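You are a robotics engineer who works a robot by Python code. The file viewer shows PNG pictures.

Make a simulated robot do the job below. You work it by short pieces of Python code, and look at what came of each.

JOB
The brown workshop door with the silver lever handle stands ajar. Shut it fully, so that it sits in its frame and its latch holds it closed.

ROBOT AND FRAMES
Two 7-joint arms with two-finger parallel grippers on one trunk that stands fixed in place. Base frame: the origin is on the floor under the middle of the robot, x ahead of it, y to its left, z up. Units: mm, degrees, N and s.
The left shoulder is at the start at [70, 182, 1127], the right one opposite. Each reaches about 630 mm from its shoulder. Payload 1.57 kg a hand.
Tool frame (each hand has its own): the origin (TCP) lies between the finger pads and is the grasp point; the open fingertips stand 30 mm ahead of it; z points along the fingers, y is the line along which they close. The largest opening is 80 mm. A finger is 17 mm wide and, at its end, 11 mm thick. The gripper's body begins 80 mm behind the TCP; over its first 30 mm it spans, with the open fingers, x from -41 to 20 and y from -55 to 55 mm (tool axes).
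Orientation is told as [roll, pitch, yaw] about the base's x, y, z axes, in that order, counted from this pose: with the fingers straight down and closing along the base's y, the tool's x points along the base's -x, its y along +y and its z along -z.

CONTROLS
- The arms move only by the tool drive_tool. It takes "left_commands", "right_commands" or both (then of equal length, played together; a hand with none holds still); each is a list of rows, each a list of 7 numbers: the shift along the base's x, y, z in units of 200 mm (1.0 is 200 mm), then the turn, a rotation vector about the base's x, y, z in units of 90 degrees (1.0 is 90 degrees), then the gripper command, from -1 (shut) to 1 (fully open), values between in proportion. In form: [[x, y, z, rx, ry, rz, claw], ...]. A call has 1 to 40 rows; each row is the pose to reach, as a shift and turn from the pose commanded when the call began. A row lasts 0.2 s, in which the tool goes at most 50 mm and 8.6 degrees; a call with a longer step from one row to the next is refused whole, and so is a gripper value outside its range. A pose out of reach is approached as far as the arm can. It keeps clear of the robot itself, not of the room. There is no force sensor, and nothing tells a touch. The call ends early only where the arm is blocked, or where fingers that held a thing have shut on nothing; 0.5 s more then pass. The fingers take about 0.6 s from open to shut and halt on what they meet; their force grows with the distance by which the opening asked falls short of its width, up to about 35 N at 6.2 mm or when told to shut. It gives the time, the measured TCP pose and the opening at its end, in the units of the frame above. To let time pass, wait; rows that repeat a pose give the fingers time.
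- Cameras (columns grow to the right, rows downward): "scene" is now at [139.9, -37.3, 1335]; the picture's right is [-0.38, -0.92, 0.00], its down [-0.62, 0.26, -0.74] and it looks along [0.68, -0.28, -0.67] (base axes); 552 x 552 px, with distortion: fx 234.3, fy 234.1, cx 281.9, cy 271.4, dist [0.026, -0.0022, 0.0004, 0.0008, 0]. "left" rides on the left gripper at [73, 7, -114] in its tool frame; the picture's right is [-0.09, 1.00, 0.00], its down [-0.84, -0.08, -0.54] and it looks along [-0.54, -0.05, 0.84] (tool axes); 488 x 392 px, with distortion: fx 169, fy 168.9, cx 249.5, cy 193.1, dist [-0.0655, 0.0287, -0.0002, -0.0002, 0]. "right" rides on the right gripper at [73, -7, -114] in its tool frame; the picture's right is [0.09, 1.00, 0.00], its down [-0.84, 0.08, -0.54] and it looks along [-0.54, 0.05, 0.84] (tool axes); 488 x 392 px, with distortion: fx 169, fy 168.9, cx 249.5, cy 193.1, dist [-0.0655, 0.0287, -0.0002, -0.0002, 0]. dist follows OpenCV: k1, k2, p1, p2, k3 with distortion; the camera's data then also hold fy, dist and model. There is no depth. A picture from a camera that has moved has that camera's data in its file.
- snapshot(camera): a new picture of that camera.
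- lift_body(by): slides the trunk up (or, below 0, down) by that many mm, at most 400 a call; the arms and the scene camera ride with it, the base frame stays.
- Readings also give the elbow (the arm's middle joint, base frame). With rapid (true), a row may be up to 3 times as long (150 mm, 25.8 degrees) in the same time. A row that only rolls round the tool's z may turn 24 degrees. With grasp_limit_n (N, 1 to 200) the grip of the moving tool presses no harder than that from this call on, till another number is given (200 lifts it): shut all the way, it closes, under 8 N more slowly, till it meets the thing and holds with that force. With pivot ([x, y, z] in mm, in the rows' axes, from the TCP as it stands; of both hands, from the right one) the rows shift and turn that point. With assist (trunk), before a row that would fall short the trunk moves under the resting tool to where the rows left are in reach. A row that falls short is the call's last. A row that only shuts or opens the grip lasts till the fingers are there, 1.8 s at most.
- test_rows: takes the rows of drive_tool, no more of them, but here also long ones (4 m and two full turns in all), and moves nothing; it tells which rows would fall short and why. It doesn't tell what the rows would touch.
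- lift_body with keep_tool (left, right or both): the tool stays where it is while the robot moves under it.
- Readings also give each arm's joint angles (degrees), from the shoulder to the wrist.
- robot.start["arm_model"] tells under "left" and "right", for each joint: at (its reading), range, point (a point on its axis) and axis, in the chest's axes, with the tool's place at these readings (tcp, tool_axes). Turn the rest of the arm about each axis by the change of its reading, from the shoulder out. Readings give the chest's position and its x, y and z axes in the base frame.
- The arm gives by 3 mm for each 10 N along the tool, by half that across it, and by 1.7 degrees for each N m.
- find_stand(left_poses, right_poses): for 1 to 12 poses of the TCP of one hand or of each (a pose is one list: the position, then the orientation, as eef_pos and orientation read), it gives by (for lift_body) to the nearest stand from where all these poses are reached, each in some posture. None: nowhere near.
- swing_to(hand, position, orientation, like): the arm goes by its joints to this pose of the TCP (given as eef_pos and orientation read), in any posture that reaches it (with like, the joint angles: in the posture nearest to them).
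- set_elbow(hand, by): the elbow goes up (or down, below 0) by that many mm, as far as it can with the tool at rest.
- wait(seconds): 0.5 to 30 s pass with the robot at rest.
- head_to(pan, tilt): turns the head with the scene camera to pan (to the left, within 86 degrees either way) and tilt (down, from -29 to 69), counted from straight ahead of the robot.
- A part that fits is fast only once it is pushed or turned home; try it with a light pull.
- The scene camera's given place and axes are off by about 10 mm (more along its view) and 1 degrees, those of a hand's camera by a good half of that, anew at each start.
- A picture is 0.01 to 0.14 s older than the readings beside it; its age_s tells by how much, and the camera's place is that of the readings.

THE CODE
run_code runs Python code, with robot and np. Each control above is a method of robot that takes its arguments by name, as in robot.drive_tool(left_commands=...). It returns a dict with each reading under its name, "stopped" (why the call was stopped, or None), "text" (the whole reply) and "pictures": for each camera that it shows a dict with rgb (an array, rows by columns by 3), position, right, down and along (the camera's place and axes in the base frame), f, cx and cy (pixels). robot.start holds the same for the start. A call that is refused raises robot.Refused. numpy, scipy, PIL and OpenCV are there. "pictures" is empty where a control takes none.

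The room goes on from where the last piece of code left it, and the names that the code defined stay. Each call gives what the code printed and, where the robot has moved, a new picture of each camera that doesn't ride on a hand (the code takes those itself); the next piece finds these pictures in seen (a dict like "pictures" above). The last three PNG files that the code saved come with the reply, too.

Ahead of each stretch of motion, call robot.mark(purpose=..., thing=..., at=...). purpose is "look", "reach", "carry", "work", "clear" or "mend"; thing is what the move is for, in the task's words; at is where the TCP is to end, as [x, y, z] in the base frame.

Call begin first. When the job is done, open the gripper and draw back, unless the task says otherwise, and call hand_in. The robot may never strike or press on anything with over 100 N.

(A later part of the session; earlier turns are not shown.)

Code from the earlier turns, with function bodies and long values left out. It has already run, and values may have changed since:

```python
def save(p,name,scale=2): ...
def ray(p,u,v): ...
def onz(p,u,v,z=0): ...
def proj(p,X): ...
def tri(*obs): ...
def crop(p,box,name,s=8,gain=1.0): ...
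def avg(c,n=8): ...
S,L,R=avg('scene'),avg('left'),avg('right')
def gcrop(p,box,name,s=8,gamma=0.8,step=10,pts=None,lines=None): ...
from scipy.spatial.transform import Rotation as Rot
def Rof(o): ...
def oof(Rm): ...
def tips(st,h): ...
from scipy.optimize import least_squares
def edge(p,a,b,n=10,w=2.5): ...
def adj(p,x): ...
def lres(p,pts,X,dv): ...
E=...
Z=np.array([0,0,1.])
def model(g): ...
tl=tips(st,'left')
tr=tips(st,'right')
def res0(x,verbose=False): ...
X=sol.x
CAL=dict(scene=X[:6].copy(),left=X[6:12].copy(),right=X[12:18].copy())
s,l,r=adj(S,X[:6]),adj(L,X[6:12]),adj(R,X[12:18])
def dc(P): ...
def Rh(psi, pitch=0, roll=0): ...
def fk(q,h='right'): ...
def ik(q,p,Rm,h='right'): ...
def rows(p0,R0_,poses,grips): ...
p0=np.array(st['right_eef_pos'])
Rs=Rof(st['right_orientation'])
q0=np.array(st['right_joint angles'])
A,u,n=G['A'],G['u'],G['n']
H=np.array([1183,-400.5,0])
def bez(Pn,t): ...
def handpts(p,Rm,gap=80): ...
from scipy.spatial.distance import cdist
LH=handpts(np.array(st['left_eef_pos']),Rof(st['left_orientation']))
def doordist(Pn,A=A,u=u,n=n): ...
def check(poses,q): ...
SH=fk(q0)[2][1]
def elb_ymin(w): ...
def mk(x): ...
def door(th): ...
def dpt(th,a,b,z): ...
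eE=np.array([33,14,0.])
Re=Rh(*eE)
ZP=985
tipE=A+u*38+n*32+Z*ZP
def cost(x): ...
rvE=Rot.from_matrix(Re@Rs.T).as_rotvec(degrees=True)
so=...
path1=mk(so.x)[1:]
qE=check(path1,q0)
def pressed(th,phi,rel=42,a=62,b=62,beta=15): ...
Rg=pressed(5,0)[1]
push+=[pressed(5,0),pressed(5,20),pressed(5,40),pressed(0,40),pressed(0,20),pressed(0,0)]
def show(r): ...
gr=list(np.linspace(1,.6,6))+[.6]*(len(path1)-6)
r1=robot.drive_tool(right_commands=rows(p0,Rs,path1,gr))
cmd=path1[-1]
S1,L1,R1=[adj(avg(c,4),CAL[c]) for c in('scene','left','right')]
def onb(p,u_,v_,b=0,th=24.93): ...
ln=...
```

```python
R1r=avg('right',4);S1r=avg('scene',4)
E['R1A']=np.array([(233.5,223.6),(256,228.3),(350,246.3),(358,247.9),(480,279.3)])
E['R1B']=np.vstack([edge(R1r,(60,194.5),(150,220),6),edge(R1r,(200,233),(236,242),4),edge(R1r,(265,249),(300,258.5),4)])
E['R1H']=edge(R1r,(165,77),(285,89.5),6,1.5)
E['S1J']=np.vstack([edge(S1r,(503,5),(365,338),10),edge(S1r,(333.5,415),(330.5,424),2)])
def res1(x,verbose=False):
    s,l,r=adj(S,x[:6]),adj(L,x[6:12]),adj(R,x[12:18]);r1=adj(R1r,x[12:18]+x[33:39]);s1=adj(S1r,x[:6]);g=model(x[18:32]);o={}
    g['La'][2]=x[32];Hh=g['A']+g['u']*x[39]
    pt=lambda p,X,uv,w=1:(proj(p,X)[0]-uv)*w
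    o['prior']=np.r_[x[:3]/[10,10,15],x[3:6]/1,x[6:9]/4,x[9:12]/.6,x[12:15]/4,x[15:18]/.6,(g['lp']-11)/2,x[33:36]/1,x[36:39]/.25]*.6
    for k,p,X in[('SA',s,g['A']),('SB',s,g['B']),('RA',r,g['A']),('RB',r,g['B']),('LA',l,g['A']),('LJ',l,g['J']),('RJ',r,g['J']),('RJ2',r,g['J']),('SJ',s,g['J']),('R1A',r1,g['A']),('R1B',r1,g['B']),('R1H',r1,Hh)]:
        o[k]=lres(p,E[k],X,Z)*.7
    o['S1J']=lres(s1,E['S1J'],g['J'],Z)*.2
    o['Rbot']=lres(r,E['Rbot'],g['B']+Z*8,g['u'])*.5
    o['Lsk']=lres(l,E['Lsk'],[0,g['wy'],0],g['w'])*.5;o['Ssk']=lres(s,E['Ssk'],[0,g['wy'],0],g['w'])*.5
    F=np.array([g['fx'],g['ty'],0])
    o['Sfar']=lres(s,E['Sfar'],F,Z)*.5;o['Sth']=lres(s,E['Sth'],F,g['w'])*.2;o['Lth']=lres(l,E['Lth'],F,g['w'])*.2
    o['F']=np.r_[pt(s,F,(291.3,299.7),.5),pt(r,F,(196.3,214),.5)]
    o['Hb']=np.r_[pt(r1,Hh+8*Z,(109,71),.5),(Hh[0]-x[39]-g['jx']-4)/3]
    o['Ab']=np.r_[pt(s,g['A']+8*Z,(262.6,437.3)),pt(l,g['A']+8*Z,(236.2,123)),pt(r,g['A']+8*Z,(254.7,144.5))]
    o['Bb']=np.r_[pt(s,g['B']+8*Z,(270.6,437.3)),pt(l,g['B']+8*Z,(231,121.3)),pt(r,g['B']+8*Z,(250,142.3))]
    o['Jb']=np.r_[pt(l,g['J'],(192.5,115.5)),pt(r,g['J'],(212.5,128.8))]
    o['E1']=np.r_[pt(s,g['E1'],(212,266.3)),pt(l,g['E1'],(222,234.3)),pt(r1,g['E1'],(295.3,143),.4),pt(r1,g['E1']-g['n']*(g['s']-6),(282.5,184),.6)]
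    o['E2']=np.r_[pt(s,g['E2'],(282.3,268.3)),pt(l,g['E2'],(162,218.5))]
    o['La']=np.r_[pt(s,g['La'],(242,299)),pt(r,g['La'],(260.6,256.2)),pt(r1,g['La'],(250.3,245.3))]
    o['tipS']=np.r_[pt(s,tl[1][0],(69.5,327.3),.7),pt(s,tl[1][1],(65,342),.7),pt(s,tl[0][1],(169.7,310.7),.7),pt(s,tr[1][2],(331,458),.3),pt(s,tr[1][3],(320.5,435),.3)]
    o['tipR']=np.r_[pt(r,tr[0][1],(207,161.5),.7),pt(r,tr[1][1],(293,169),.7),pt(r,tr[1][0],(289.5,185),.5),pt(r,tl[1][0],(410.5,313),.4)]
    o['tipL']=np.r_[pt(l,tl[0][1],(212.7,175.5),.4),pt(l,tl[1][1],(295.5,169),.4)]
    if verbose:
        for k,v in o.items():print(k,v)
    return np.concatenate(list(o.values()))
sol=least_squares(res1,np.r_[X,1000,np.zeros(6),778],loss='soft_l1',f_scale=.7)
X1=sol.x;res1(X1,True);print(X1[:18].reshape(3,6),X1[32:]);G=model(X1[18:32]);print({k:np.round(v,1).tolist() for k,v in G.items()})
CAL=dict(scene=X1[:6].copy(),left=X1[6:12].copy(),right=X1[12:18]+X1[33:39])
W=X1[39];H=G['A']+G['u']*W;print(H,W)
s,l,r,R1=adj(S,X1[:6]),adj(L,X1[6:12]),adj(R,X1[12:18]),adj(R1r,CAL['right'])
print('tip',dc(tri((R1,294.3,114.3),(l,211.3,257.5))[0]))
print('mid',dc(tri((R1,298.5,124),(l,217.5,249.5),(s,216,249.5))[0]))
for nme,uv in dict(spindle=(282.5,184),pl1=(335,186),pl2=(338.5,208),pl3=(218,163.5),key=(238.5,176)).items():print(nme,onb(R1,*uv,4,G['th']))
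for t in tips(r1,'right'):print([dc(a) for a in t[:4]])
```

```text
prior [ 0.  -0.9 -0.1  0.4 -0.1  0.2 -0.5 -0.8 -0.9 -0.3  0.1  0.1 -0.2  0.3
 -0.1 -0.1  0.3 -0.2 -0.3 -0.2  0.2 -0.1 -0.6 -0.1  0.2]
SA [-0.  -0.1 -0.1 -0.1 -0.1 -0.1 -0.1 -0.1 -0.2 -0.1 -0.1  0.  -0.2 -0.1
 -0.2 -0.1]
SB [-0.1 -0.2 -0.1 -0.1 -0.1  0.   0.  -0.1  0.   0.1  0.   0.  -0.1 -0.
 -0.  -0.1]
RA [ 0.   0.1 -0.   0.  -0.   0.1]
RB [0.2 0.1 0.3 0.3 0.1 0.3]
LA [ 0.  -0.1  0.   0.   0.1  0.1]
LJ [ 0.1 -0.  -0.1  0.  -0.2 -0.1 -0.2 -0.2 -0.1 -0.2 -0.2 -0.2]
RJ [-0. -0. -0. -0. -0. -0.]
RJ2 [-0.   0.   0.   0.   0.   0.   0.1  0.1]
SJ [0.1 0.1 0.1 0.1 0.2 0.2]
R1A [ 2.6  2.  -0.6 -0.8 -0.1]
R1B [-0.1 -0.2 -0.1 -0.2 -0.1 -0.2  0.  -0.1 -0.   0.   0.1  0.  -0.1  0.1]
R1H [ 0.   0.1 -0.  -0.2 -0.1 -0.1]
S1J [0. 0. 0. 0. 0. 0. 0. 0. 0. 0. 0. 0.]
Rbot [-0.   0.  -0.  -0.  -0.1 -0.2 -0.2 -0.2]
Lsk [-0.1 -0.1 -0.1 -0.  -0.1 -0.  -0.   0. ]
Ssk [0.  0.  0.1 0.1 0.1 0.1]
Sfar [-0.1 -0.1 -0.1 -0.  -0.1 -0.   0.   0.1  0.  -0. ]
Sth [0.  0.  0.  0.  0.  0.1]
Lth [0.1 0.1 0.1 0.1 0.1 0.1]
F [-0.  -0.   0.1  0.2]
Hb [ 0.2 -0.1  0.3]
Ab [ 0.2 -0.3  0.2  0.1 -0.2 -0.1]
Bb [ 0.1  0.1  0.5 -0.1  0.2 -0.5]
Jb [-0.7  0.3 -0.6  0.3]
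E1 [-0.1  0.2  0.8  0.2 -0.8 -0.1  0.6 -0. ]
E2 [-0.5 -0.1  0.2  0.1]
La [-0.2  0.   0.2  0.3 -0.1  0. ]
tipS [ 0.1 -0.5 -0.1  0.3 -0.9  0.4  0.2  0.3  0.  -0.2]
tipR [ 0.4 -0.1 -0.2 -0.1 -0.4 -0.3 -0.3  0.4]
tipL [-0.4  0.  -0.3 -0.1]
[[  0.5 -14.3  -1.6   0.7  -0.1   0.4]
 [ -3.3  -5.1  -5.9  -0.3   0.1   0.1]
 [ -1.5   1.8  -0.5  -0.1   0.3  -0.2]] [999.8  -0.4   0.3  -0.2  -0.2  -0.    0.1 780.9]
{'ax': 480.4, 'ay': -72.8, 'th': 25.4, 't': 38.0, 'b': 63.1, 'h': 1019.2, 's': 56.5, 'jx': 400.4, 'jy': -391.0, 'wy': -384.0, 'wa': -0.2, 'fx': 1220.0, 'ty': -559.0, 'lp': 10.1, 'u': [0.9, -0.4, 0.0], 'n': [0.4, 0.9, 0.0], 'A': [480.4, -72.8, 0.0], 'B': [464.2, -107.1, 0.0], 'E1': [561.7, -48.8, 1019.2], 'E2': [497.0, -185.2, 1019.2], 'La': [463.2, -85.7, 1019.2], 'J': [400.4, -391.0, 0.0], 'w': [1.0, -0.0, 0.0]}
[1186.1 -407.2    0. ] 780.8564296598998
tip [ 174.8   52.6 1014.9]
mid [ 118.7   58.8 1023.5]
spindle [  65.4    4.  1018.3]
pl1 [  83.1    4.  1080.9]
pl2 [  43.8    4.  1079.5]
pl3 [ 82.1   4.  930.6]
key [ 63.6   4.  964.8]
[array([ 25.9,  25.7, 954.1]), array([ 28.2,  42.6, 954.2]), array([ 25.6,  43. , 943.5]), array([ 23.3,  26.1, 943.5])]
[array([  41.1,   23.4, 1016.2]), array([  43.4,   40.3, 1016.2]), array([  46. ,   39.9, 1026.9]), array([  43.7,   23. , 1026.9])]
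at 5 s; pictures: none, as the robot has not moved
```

```python
th0=G['th'];th1=9.0
ths=th0+np.degrees(23/750)
v=np.array([.3,.5,.6,.7,.85,1,1,1,1,1,1,.95,.85,.72,.58,.44,.3,.15]);f=np.cumsum(v)/v.sum()
push=[]
for k,fi in enumerate(f):
    th=ths+(th1-ths)*fi;Rm=Rh(33+9*fi,14,0)
    a=35-8*min(1,(k+1)/2)
    push.append((dpt(th,a,8.5,ZP+20*fi)-30*Rm[:,2],Rm))
rw=rows(*cmd,push,.6)
check(push[::3]+push[-1:],np.array(r1['right_joint angles']))
t=robot.test_rows(right_commands=rw)['text'];print(t)
if t.startswith('every row'):
    robot.mark(purpose='work',thing='brown workshop door',at=[float(v) for v in push[-1][0]])
    r2=robot.drive_tool(right_commands=rw);show(r2);cmd=push[-1];print(cmd[0],oof(cmd[1]))
    S2,L2,R2=[adj(avg(c,4),CAL[c]) for c in('scene','left','right')]
    LEV=[(63,0,1019),(63,57,1019),(119,59,1023.5),(175,53,1015)]
    def dl(p,th): return [proj(p,[dpt(th,0,0,z) for z in range(800,1250,20)]),proj(p,[dpt(th,0,-38,z) for z in range(800,1250,20)]),proj(p,[dpt(th,*a) for a in LEV]),proj(p,[dpt(th,a,4,z) for a,z in[(43.5,930),(43.5,1080),(83,1080),(83,930),(43.5,930)]])]
    gcrop(R2,(0,0,488,392),'r.png',2,lines=dl(R2,th1),step=50);gcrop(L2,(0,0,488,392),'l.png',2,lines=dl(L2,th1),step=50)
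```

```text
0 [495.6 -46.8 992.7] wrist [ 325.1   64.8 1043.5] elb [ 276.4 -108.2 1137.5] q [  96.  -15. -122.   73. -138.  103.   36.] e 0.0 dL 73 dLfa 31 door 16
1 [477.8 -74.3 995.5] wrist [ 309.8   41.  1046.3] elb [ 282.8 -132.2 1148.2] q [  99.   -8. -122.   86. -137.  109.   41.] e 0.0 dL 80 dLfa 38 door 0
2 [ 458.  -121.8  999.9] wrist [ 294.1   -0.8 1050.7] elb [ 286.8 -171.1 1160.6] q [ 102.    2. -123.  102. -136.  114.   47.] e 0.0 dL 76 dLfa 52 door 3
3 [ 440.9 -173.3 1004.5] wrist [ 281.5  -46.4 1055.3] elb [ 282.6 -209.9 1175.4] q [ 106.   12. -127.  116. -136.  115.   53.] e 0.0 dL 84 dLfa 72 door 51
4 [ 428.5 -222.4 1008.9] wrist [ 273.5  -90.2 1059.7] elb [ 271.1 -249.4 1185.3] q [ 110.   22. -132.  125. -139.  114.   54.] e 0.0 dL 91 dLfa 96 door 32
5 [ 422.5 -253.4 1011.6] wrist [ 270.3 -117.9 1062.4] elb [ 259.3 -274.1 1191.2] q [ 113.   29. -136.  129. -142.  113.   54.] e 0.0 dL 104 dLfa 112 door 39
6 [ 421.2 -261.4 1012.3] wrist [ 269.8 -125.1 1063.1] elb [ 255.5 -280.5 1192.6] q [ 114.   31. -138.  130. -143.  112.   54.] e 0.0 dL 108 dLfa 117 door 44
every row is in reach
stopped None
time 9.2
right_eef_pos [420.9, -259.4, 1013.6]
right_orientation [75.8, -0.1, -131.9]
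right_finger_gap 63.9
right_joint angles [120.2, 24.2, -144.3, 131.4, -137.3, 107.3, 61.2]
right_elbow [255.2, -258.2, 1216.0]
left_eef_pos [327.3, 44.4, 1201.5]
chest position [2.9, 0.1, 1128.2]
[ 421.2 -261.4 1012.3] [  76.    0. -132.]
at 9 s; pictures: scene, r.png, l.png
```

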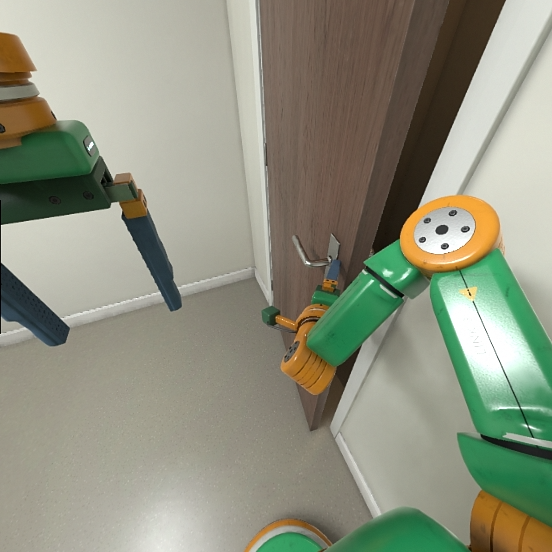

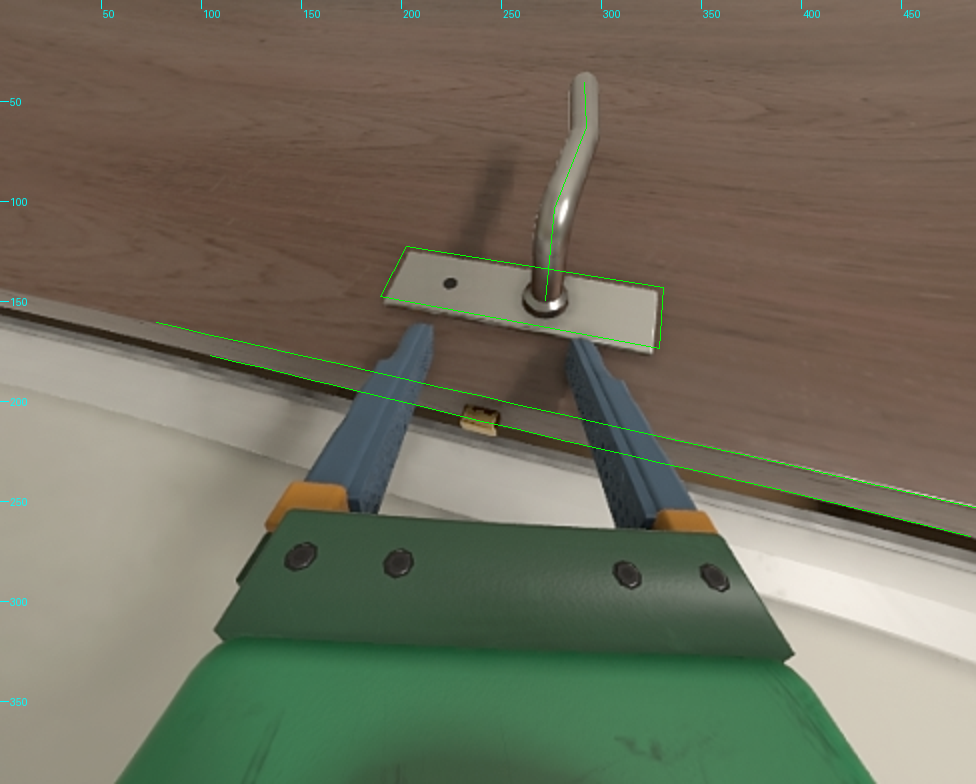

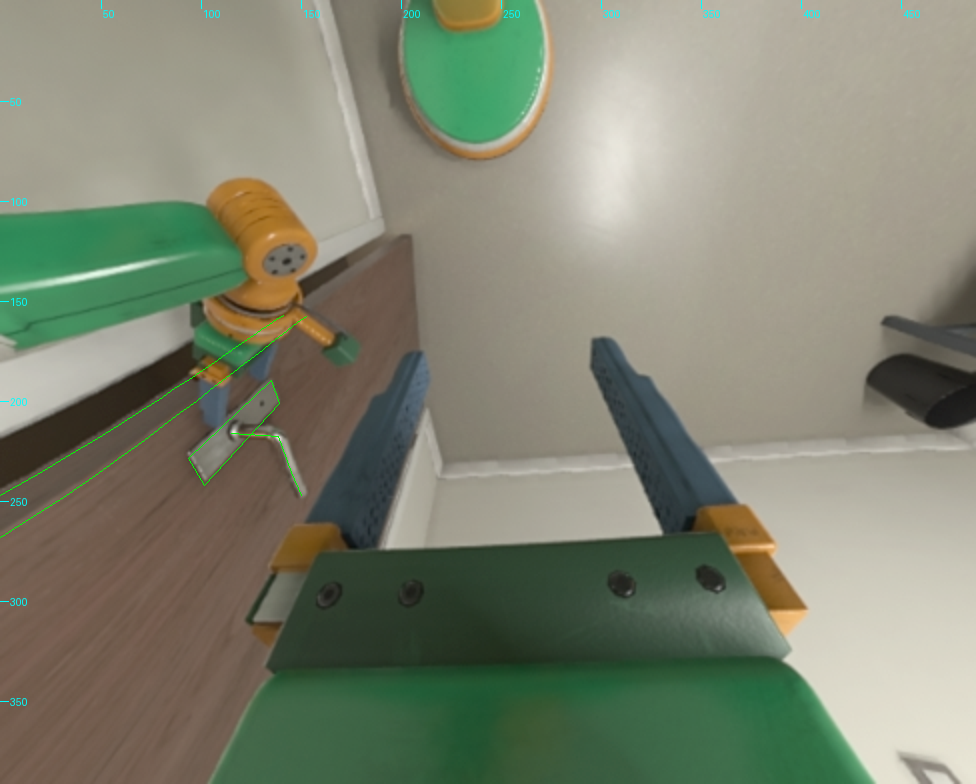

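```python
gcrop(R2,(180,25,340,225),'a.png',6)
gcrop(S2,(280,220,370,300),'b.png',11)
gcrop(L2,(85,180,165,255),'c.png',12)
obs=[((83,4,1080),(328.5,145)),((43.5,4,1080),(326,175.5)),((83,4,930),(203.5,125)),((43.5,4,930),(191.5,150)),((63.3,4,964.8),(224.7,141))]
def fitth(p,obs,th):
    so=least_squares(lambda x:np.concatenate([proj(p,dpt(x[0],a+x[1],b,z+x[2]))[0]-uv for (a,b,z),uv in obs]),[th,0,0]);return so.x.round(2).tolist(),so.fun
print(fitth(R2,obs,9))
```

```text
([8.55, 1.57, -1.39], array([-0.1,  0.3,  0.1, -0.3,  0.2, -0. , -0.4, -0.3,  0.2,  0.3]))
at 9 s; pictures: a.png, b.png, c.png
```

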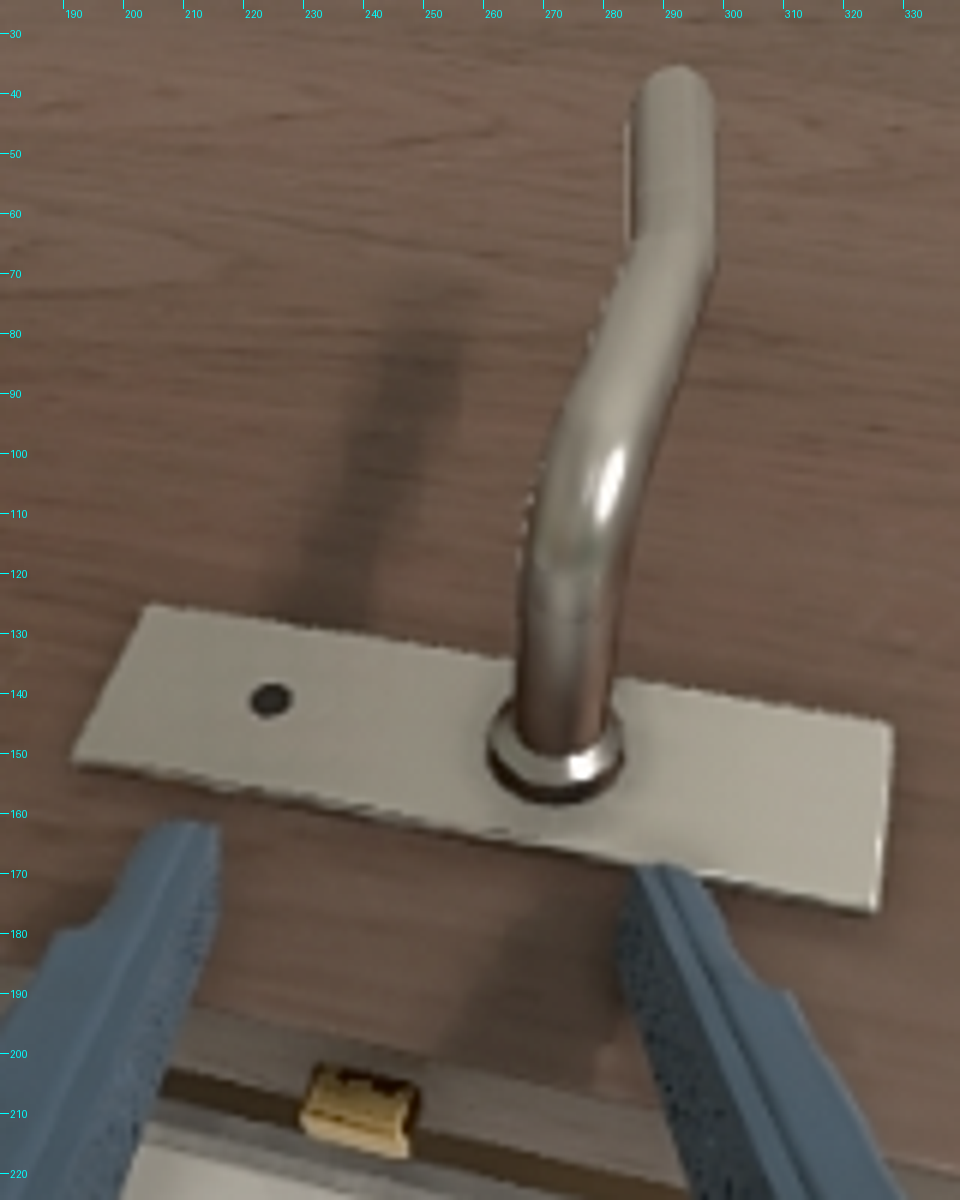

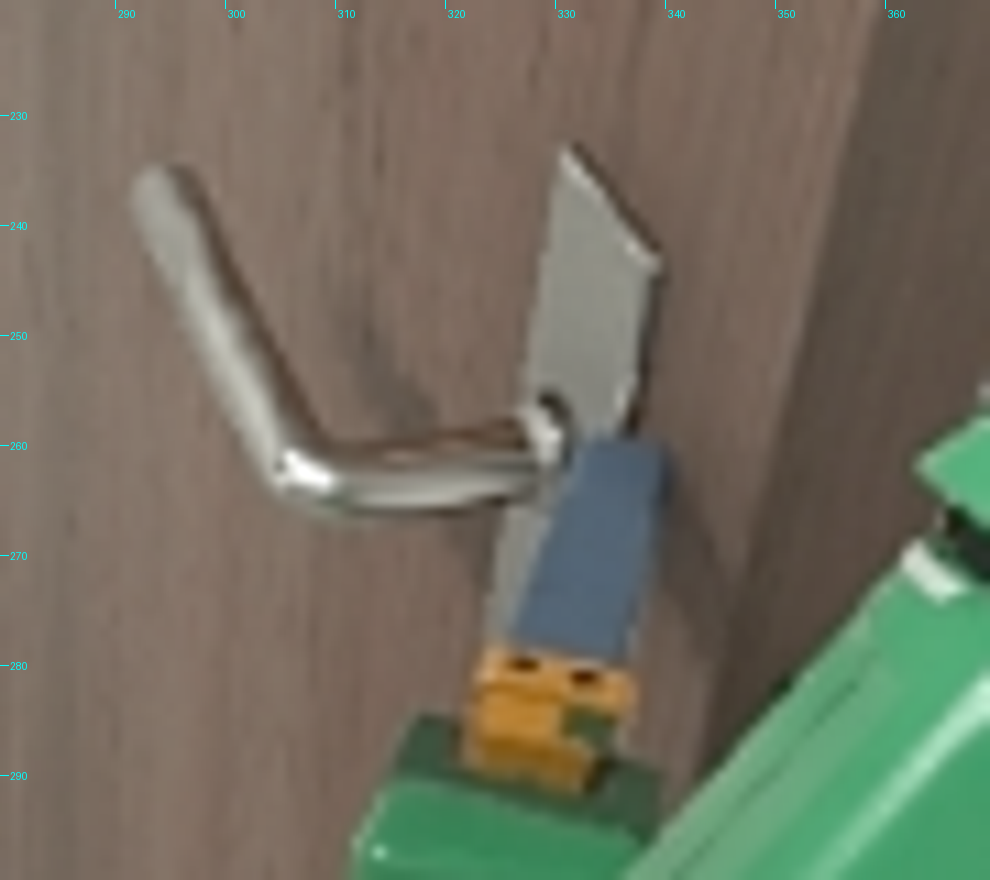

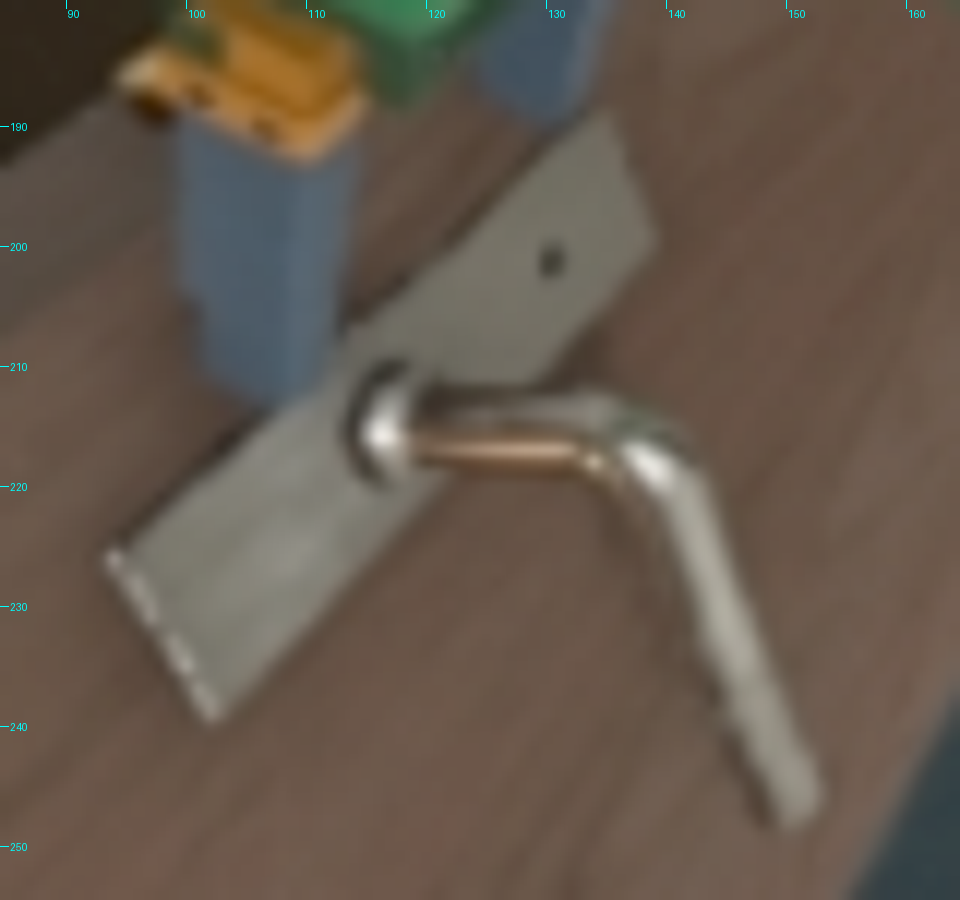

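```python
th1=8.6
def dco(P,th):
    A_,u_,n_=door(th);return np.array([(P-A_)@u_,(P-A_)@n_,P[2]])
for nme,o in dict(tip=((R2,291.5,41),(S2,294.7,237.5),(L2,150,246)),mid=((R2,291.3,66),(S2,300,248.5),(L2,145,233)),elb=((R2,276,108),(S2,308.5,262.5),(L2,137,216.7)),rose=((R2,272.5,148),(S2,328,260),(L2,117,215)),pl=((R2,328.3,145),(S2,330.7,233),(L2,102.3,239.7))).items():
    Q,e=tri(*o);print(nme,Q,dco(Q,th1),e)
SA_,SB_,SZ=64,57,1018.5
def pressed(th,phi,rel=44,a=63,beta=12,dz=4):
    A_,u_,n_=door(th);c=dpt(th,SA_,SB_,SZ);Q=Rot.from_rotvec(n_*np.radians(phi)).as_matrix()
    return c+Q@(u_*a+Z*dz),Q@Rot.from_rotvec(u_*np.radians(beta)).as_matrix()@Rh(th+rel)
from scipy.spatial.transform import Slerp
def slerp(Ra,Rb,t): return Rot.from_rotvec(Rot.from_matrix(Rb@Ra.T).as_rotvec()*t).as_matrix()@Ra
pg,Rg=pressed(th1,0)
print(dco(cmd[0],th1),dco(pg,th1))
ts=[.08,.18,.29,.41,.53,.65,.77,.88,.96,1]
cp=[cmd[0],dpt(th1,-10,85,1026),dpt(th1,60,120,1036),pg]
app=[(bez(cp,t),slerp(cmd[1],Rg,t)) for t in ts]
levp=np.vstack([np.linspace(dpt(th1,*a),dpt(th1,*b),20) for a,b in zip(LEV,LEV[1:])])
for p,Rm in app:print(dco(p,th1),cdist(handpts(p,Rm,64),levp).min()-8)
rest=[pressed(th1,15),pressed(th1,30),pressed(th1,45),pressed(0,45),pressed(0,20),pressed(0,0)]
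check(app+rest,np.array(r2['right_joint angles']))
print(robot.test_rows(right_commands=rows(*cmd,app+rest,.6))['text'])
```

```text
tip [ 595.2 -260.8 1015.2] [ 174.7   56.4 1015.2] [0.8, 2.6, 2.6]
mid [ 538.2 -246.7 1022.5] [ 116.3   61.9 1022.5] [0.8, 3.4, 3.4]
elb [ 486.8 -244.3 1019.2] [  65.1   56.5 1019.2] [0.7, 4.1, 3.6]
rose [ 475.6 -287.6 1020.9] [  60.5   12.1 1020.9] [1.4, 4.3, 3.1]
pl [ 496.  -295.9 1077.5] [  81.9    6.9 1077.5] [0.2, 2.5, 2.3]
[   2.8   29.8 1012.3] [ 127.    57.  1022.5]
[   1.3   42.6 1015.5] 25.683924871653026
[   3.4   57.2 1019.2] 27.389429654552153
[  10.5   70.8 1022.8] 26.6842794489241
[  22.9   82.1 1025.9] 26.756614275773565
[  39.4   89.  1028. ] 24.54658767884819
[  59.2   90.5 1028.9] 23.39273273332303
[  81.3   85.9 1028.3] 23.601498504427152
[ 102.9   75.6 1026.4] 23.660506148237978
[ 119.    64.1 1024. ] 21.456866740352588
[ 127.    57.  1022.5] 21.307298730605094
0 [ 421.6 -248.5 1015.5] wrist [ 271.7 -109.9 1064.5] elb [ 261.7 -248.8 1211.9] q [ 119.   21. -141.  128. -134.  109.   62.] e 0.0 dL 97 dLfa 105 door 35
1 [ 425.9 -234.4 1019.2] wrist [ 278.   -92.9 1066. ] elb [ 266.7 -235.6 1209.6] q [ 117.   18. -138.  125. -131.  110.   62.] e 0.0 dL 84 dLfa 91 door 26
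2 [ 434.9 -222.  1022.8] wrist [ 289.3  -77.3 1067.2] elb [ 270.8 -223.1 1206.9] q [ 116.   15. -136.  120. -129.  111.   61.] e 0.0 dL 72 dLfa 78 door 18
3 [ 448.9 -212.7 1025.9] wrist [ 306.   -64.6 1067.7] elb [ 274.  -212.  1203.4] q [ 115.   12. -135.  113. -128.  110.   59.] e 0.0 dL 63 dLfa 66 door 7
4 [ 466.3 -208.4 1028. ] wrist [ 326.1  -57.1 1067.3] elb [ 276.7 -203.4 1198.8] q [ 113.   10. -134.  105. -129.  108.   56.] e 0.0 dL 60 dLfa 60 door 0
5 [ 486.1 -209.9 1028.9] wrist [ 348.8  -55.3 1065.8] elb [ 279.3 -197.6 1192.5] q [ 111.    8. -135.   97. -130.  105.   53.] e 0.0 dL 58 dLfa 60 door 0
6 [ 507.2 -217.7 1028.3] wrist [ 373.   -60.  1062.9] elb [ 281.9 -194.5 1184.3] q [ 109.    7. -136.   88. -131.  101.   50.] e 0.0 dL 64 dLfa 67 door 0
7 [ 527.  -231.1 1026.4] wrist [ 395.7  -70.5 1058.9] elb [ 284.2 -194.1 1174.8] q [ 107.    7. -137.   80. -133.   96.   48.] e 0.0 dL 80 dLfa 80 door 0
8 [ 541.2 -244.9 1024. ] wrist [ 412.   -82.2 1055.1] elb [ 285.8 -195.2 1166.6] q [ 105.    7. -138.   73. -134.   93.   46.] e 0.0 dL 96 dLfa 91 door 0
9 [ 548.1 -253.1 1022.5] wrist [ 420.1  -89.4 1052.8] elb [ 286.5 -196.1 1162. ] q [ 103.    7. -139.   70. -134.   90.   46.] e 0.0 dL 106 dLfa 98 door 0
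10 [ 547.  -252.9 1006.1] wrist [ 431.8  -91.2 1074.5] elb [ 285.8 -198.5 1165.6] q [ 104.    8. -135.   66. -126.   86.   29.] e 0.0 dL 109 dLfa 94 door 0
11 [ 541.7 -252.1  990.5] wrist [ 448.7  -93.8 1092.3] elb [ 286.7 -194.5 1161.2] q [ 103.    8. -131.   57. -116.   85.   10.] e 0.0 dL 113 dLfa 94 door 0
12 [ 532.6 -250.8  976.8] wrist [ 469.6  -96.9 1105. ] elb [ 288.7 -178.7 1147.2] q [  99.    4. -127.   41. -108.   86.  -12.] e 0.0 dL 115 dLfa 94 door 0
13 [ 516.6 -350.2  976.8] wrist [ 431.2 -207.5 1105. ] elb [ 258.1 -284.3 1177.6] q [ 109.   32. -132.   74. -118.   75.  -10.] e 0.0 dL 178 dLfa 178 door 43
14 [ 529.8 -350.2 1000.7] wrist [ 398.2 -207.5 1080.9] elb [ 246.1 -306.2 1171.8] q [ 109.   39. -132.   88. -144.   77.   20.] e 0.0 dL 174 dLfa 177 door 49
15 [ 532.2 -350.2 1022.5] wrist [ 381.1 -207.5 1052.8] elb [ 244.  -312.9 1158.7] q [ 105.   41. -133.   93. -163.   84.   41.] e 0.0 dL 176 dLfa 186 door 50
every row is in reach
at 9 s; pictures: scene
```

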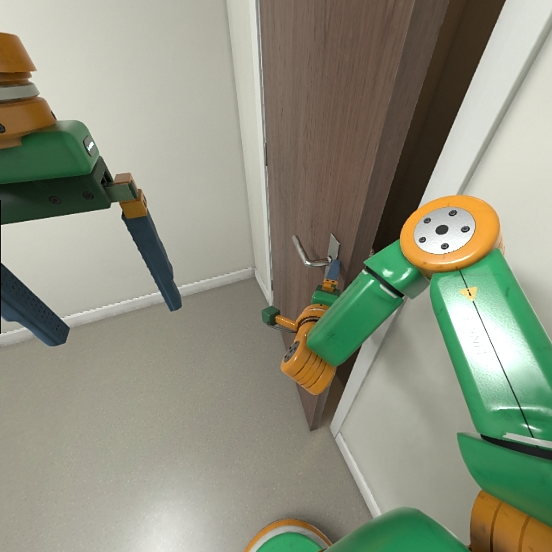

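```python
SB_=58
pg,Rg=pressed(th1,0)
ts=[.1,.23,.37,.52,.67,.81,.93,1]
cp=[cmd[0],dpt(th1,0,70,1024),dpt(th1,65,95,1030),pg]
app=[(bez(cp,t),slerp(cmd[1],Rg,t)) for t in ts]
gr=[.6]*6+[.45,.2]
for (p,Rm),g in zip(app,gr):print(dco(p,th1),round(cdist(handpts(p,Rm,40+40*g),levp).min()-8))
robot.mark(purpose='reach',thing='silver lever handle',at=[float(v) for v in pg])
r3=robot.drive_tool(right_commands=rows(*cmd,app+[app[-1]],gr+[-1]));show(r3);cmd=app[-1];print(cmd[0],oof(cmd[1]))
S3,L3,R3=[adj(avg(c,4),CAL[c]) for c in('scene','left','right')]
gcrop(R3,(0,0,488,392),'r.png',2,lines=dl(R3,th1),step=50);gcrop(L3,(20,120,220,290),'l.png',5,step=20);gcrop(S3,(240,180,440,360),'s.png',5,step=20)
```

```text
[   3.9   41.3 1015.6] 24
[  10.8   54.6 1019.4] 23
[  23.9   65.8 1022.5] 22
[  43.5   73.6 1024.8] 23
[  67.2   76.1 1025.8] 22
[  91.8   72.7 1025.4] 22
[ 114.    64.9 1023.9] 20
[ 127.    58.  1022.5] 14
stopped None
time 11.8
right_eef_pos [547.3, -250.3, 1022.2]
right_orientation [81.1, 8.4, -143.3]
right_finger_gap 16.8
right_joint angles [102.1, 9.6, -134.1, 71.5, -138.2, 93.5, 43.6]
right_elbow [287.1, -202.0, 1156.1]
left_eef_pos [326.9, 44.6, 1201.7]
chest position [2.9, 0.3, 1128.6]
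[ 548.2 -252.1 1022.5] [  81.6    8.6 -143.2]
at 12 s; pictures: scene, r.png, l.png, s.png
```

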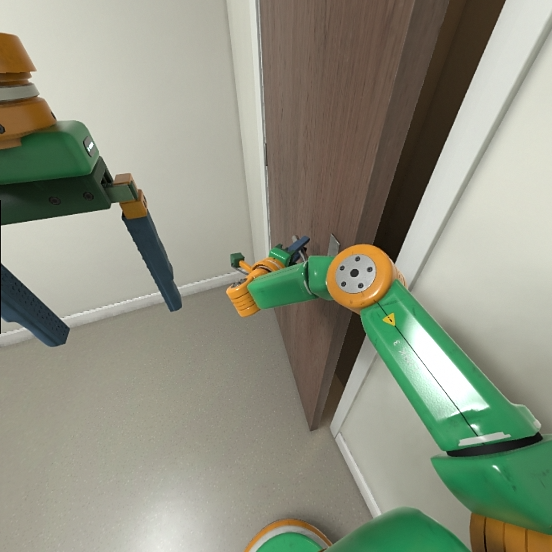

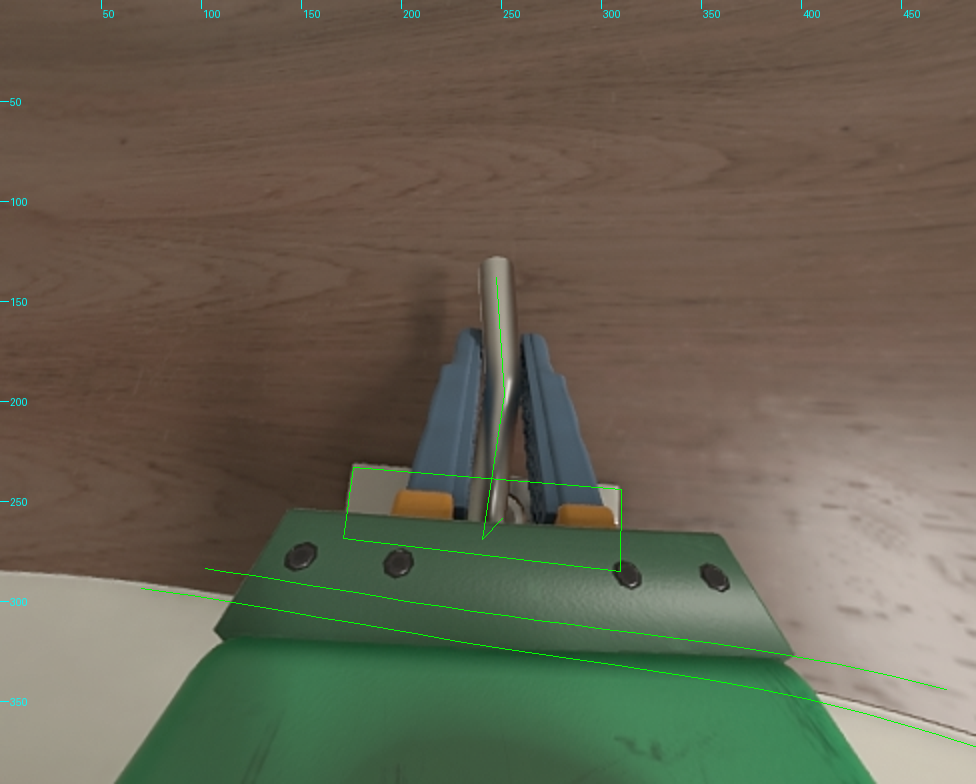

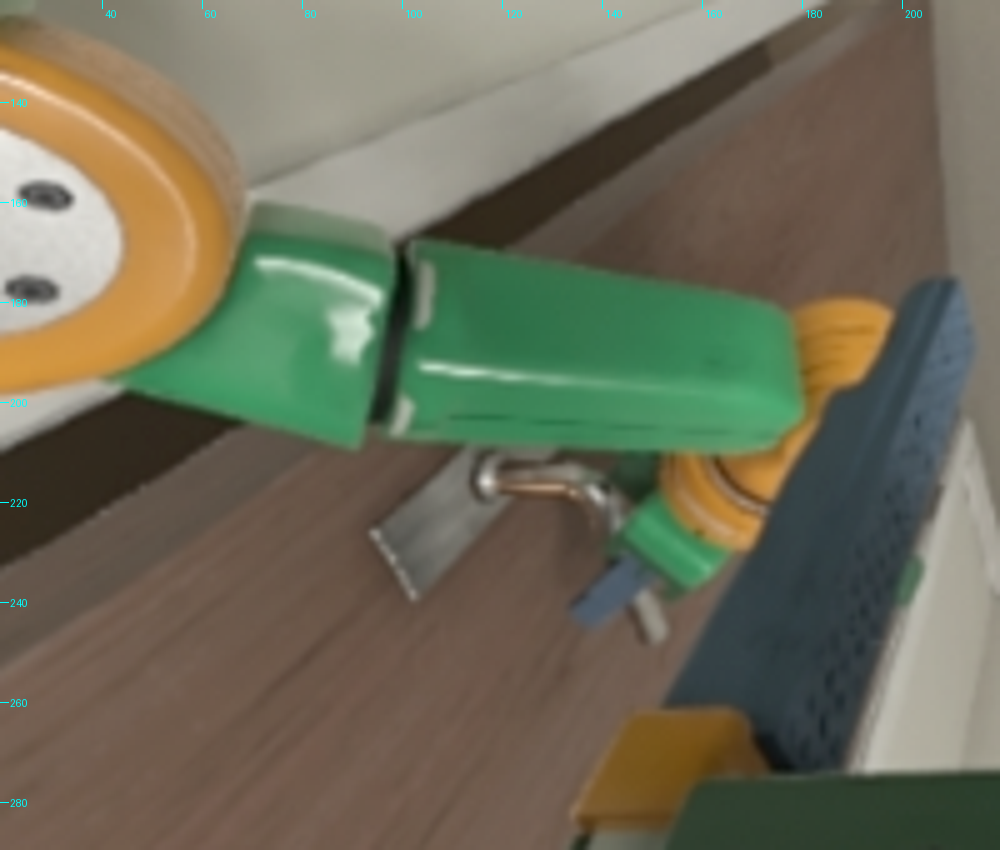

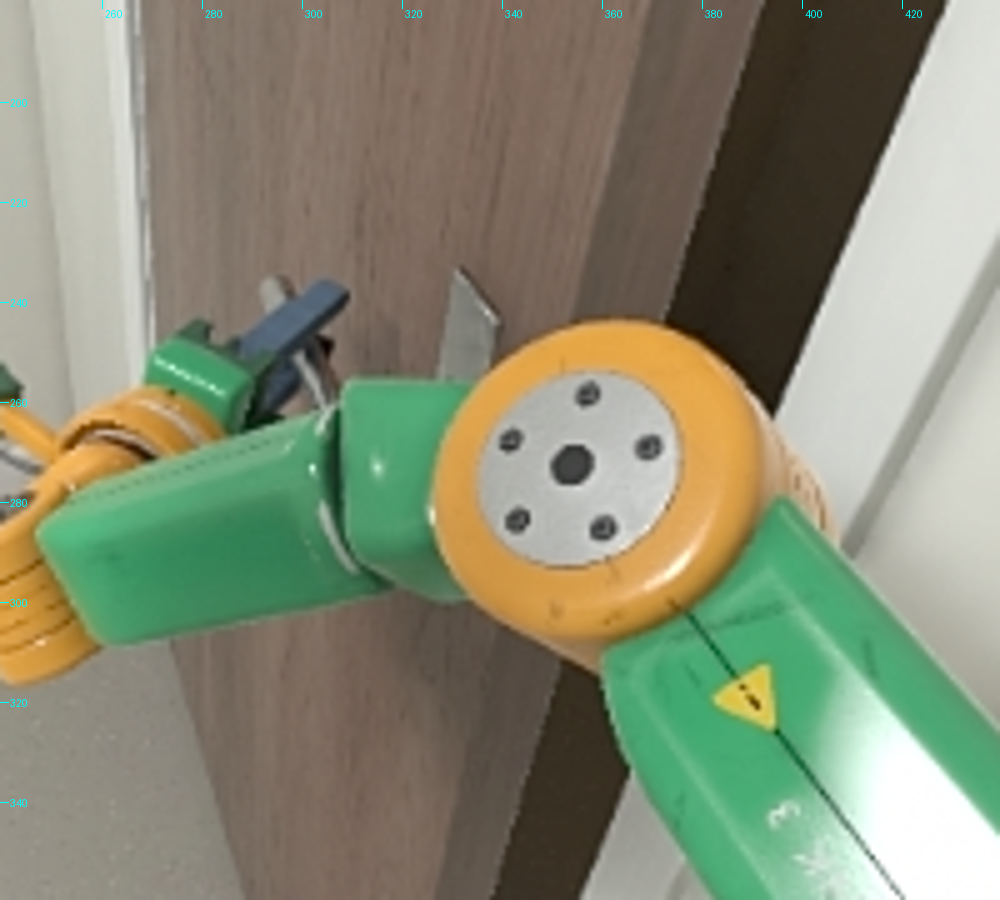

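```python
def err(r):
    e=np.array(r['right_eef_pos'])-cmd[0];print('err base',e,'tool',cmd[1].T@e,'rot',Rot.from_matrix(Rof(r['right_orientation'])@cmd[1].T).as_rotvec(degrees=True))
def levpts(th,phi):
    A_,u_,n_=door(th);c=dpt(th,SA_,0,SZ);Q=Rot.from_rotvec(n_*np.radians(phi)).as_matrix()
    return [c+Q@(dpt(th,*a)-c) for a in LEV]
def look(th,phi):
    global Sx,Lx,Rx
    Sx,Lx,Rx=[adj(avg(c,4),CAL[c]) for c in('scene','left','right')]
    def d(p):
        l=dl(p,th);l[2]=proj(p,levpts(th,phi));return l
    la=dpt(th,-10,-19,1000)
    gcrop(Rx,(0,0,488,392),'r.png',2,lines=d(Rx),step=50,pts=proj(Rx,la));gcrop(Lx,(20,120,220,290),'l.png',5,step=20,pts=proj(Lx,la));gcrop(Sx,(240,180,440,360),'s.png',5,step=20,pts=proj(Sx,la))
err(r3)
seq=[(8.6,3),(8.4,8),(7.9,13),(7.2,18),(6.4,22),(5.6,26),(5.0,28)]
ps=[pressed(*a) for a in seq]
robot.mark(purpose='work',thing='silver lever handle',at=[float(v) for v in ps[-1][0]])
r4=robot.drive_tool(right_commands=rows(*cmd,ps,-1));show(r4);cmd=ps[-1];err(r4)
look(*seq[-1])
```

```text
err base [-0.9  1.8 -0.3] tool [ 0.3 -0.6 -1.9] rot [0.3 0.5 0. ]
stopped None
time 13.6
right_eef_pos [535.1, -289.5, 995.4]
right_orientation [61.4, -11.4, -139.2]
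right_finger_gap 16.2
right_joint angles [106.2, 22.1, -127.7, 75.2, -126.9, 84.8, 12.8]
right_elbow [272.6, -246.6, 1171.5]
left_eef_pos [327.4, 44.6, 1201.4]
chest position [3.1, -0.6, 1127.6]
err base [0.8 2.5 2.9] tool [ 1.6  2.3 -2.8] rot [ 0.1  0.3 -0.1]
at 14 s; pictures: scene, r.png, l.png, s.png
```

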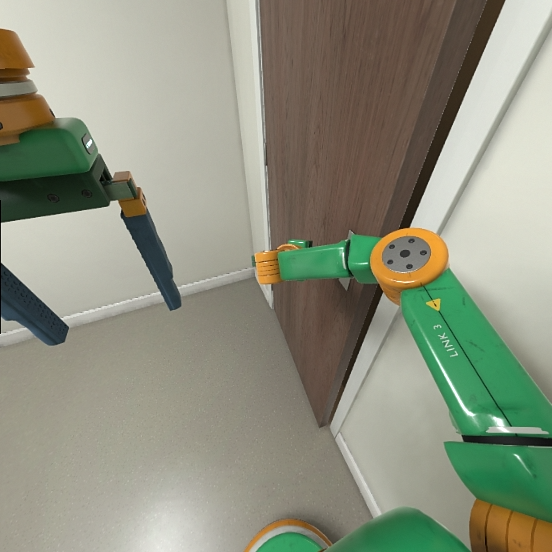

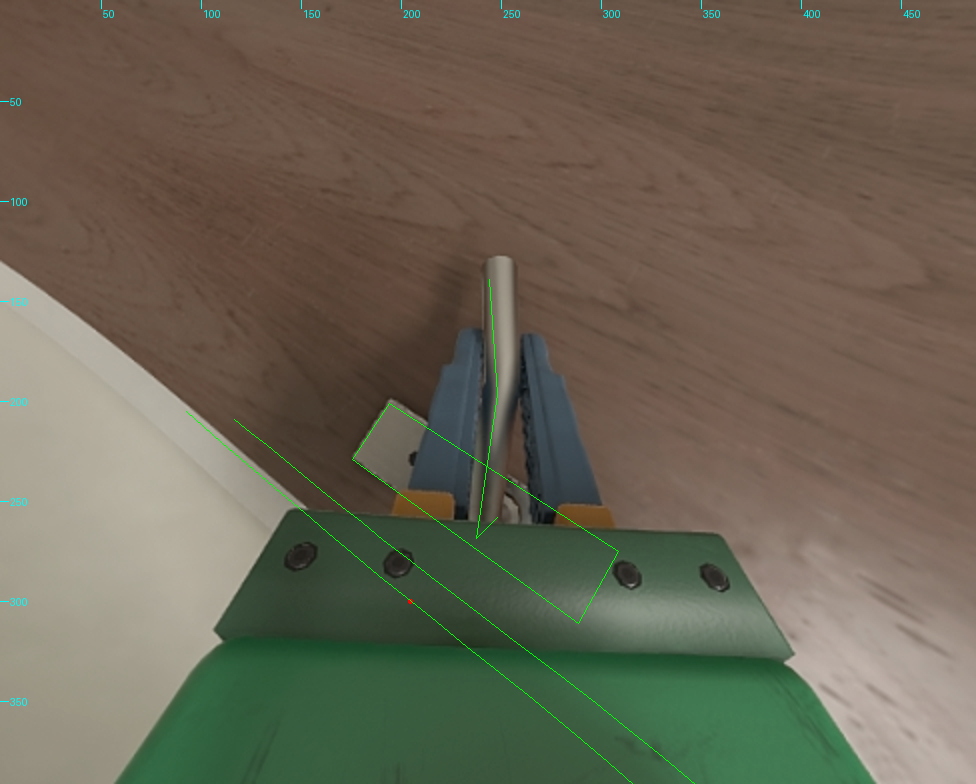

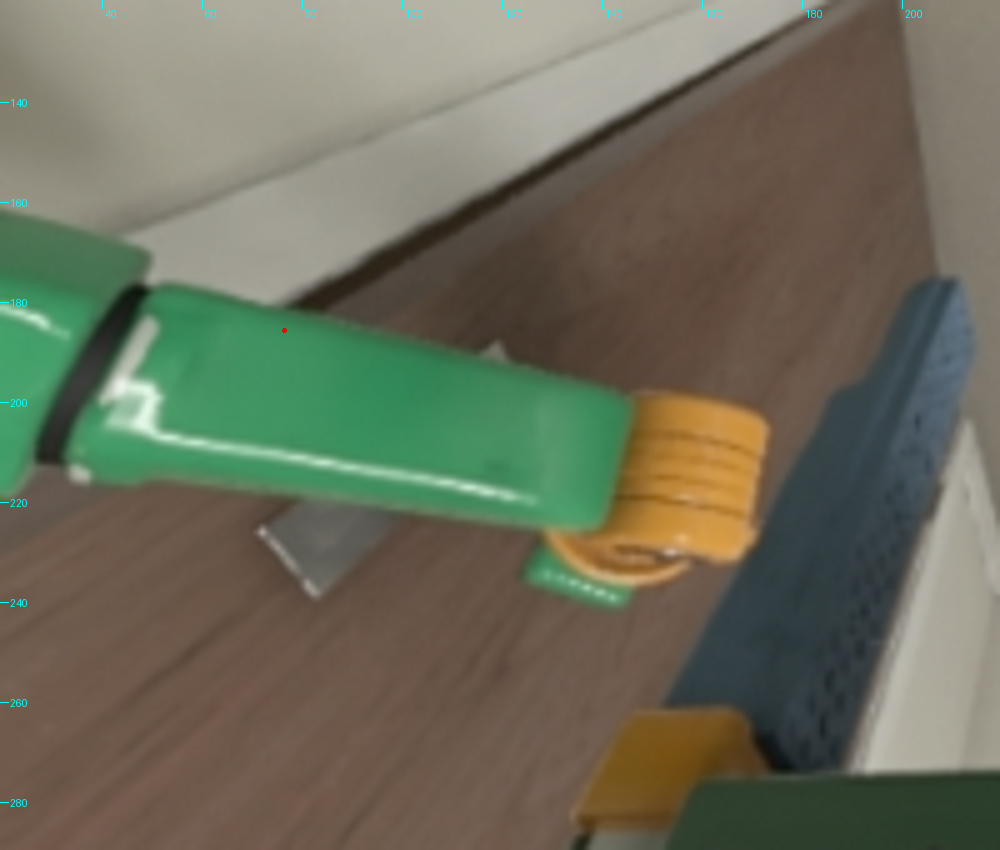

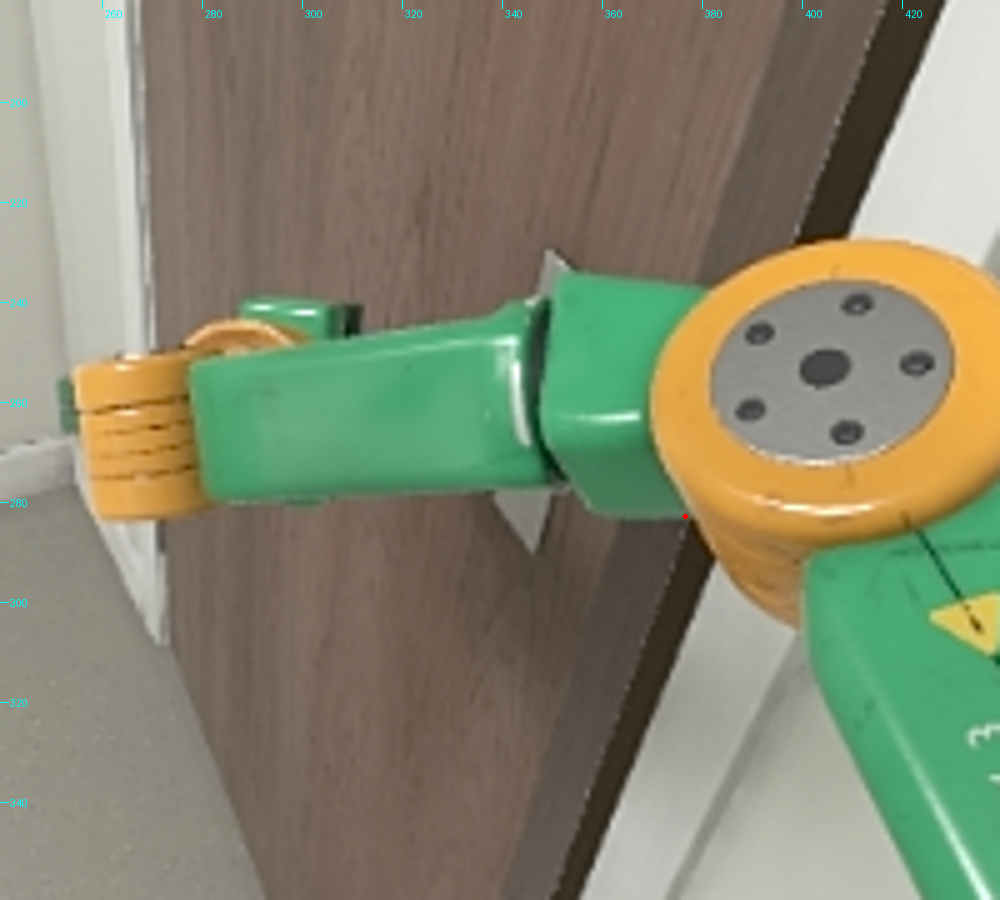

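```python
seq=[(4.6,31),(4.2,34),(3.9,36)]
ps=[pressed(*a) for a in seq]
robot.mark(purpose='work',thing='silver lever handle',at=[float(v) for v in ps[-1][0]])
r5=robot.drive_tool(right_commands=rows(*cmd,ps,-1));show(r5);cmd=ps[-1];err(r5)
look(*seq[-1])
```

```text
stopped None
time 14.6
right_eef_pos [527.2, -303.4, 989.1]
right_orientation [55.7, -16.6, -136.7]
right_finger_gap 16.2
right_joint angles [104.9, 25.6, -123.6, 73.8, -125.2, 84.9, 2.1]
right_elbow [272.0, -261.8, 1166.1]
left_eef_pos [327.6, 44.7, 1201.6]
chest position [4.1, -0.9, 1128.8]
err base [-0.8  0.8  4.4] tool [-1.3  2.8 -3.3] rot [ 0.1 -0.1 -0.1]
at 15 s; pictures: scene, r.png, l.png, s.png
```

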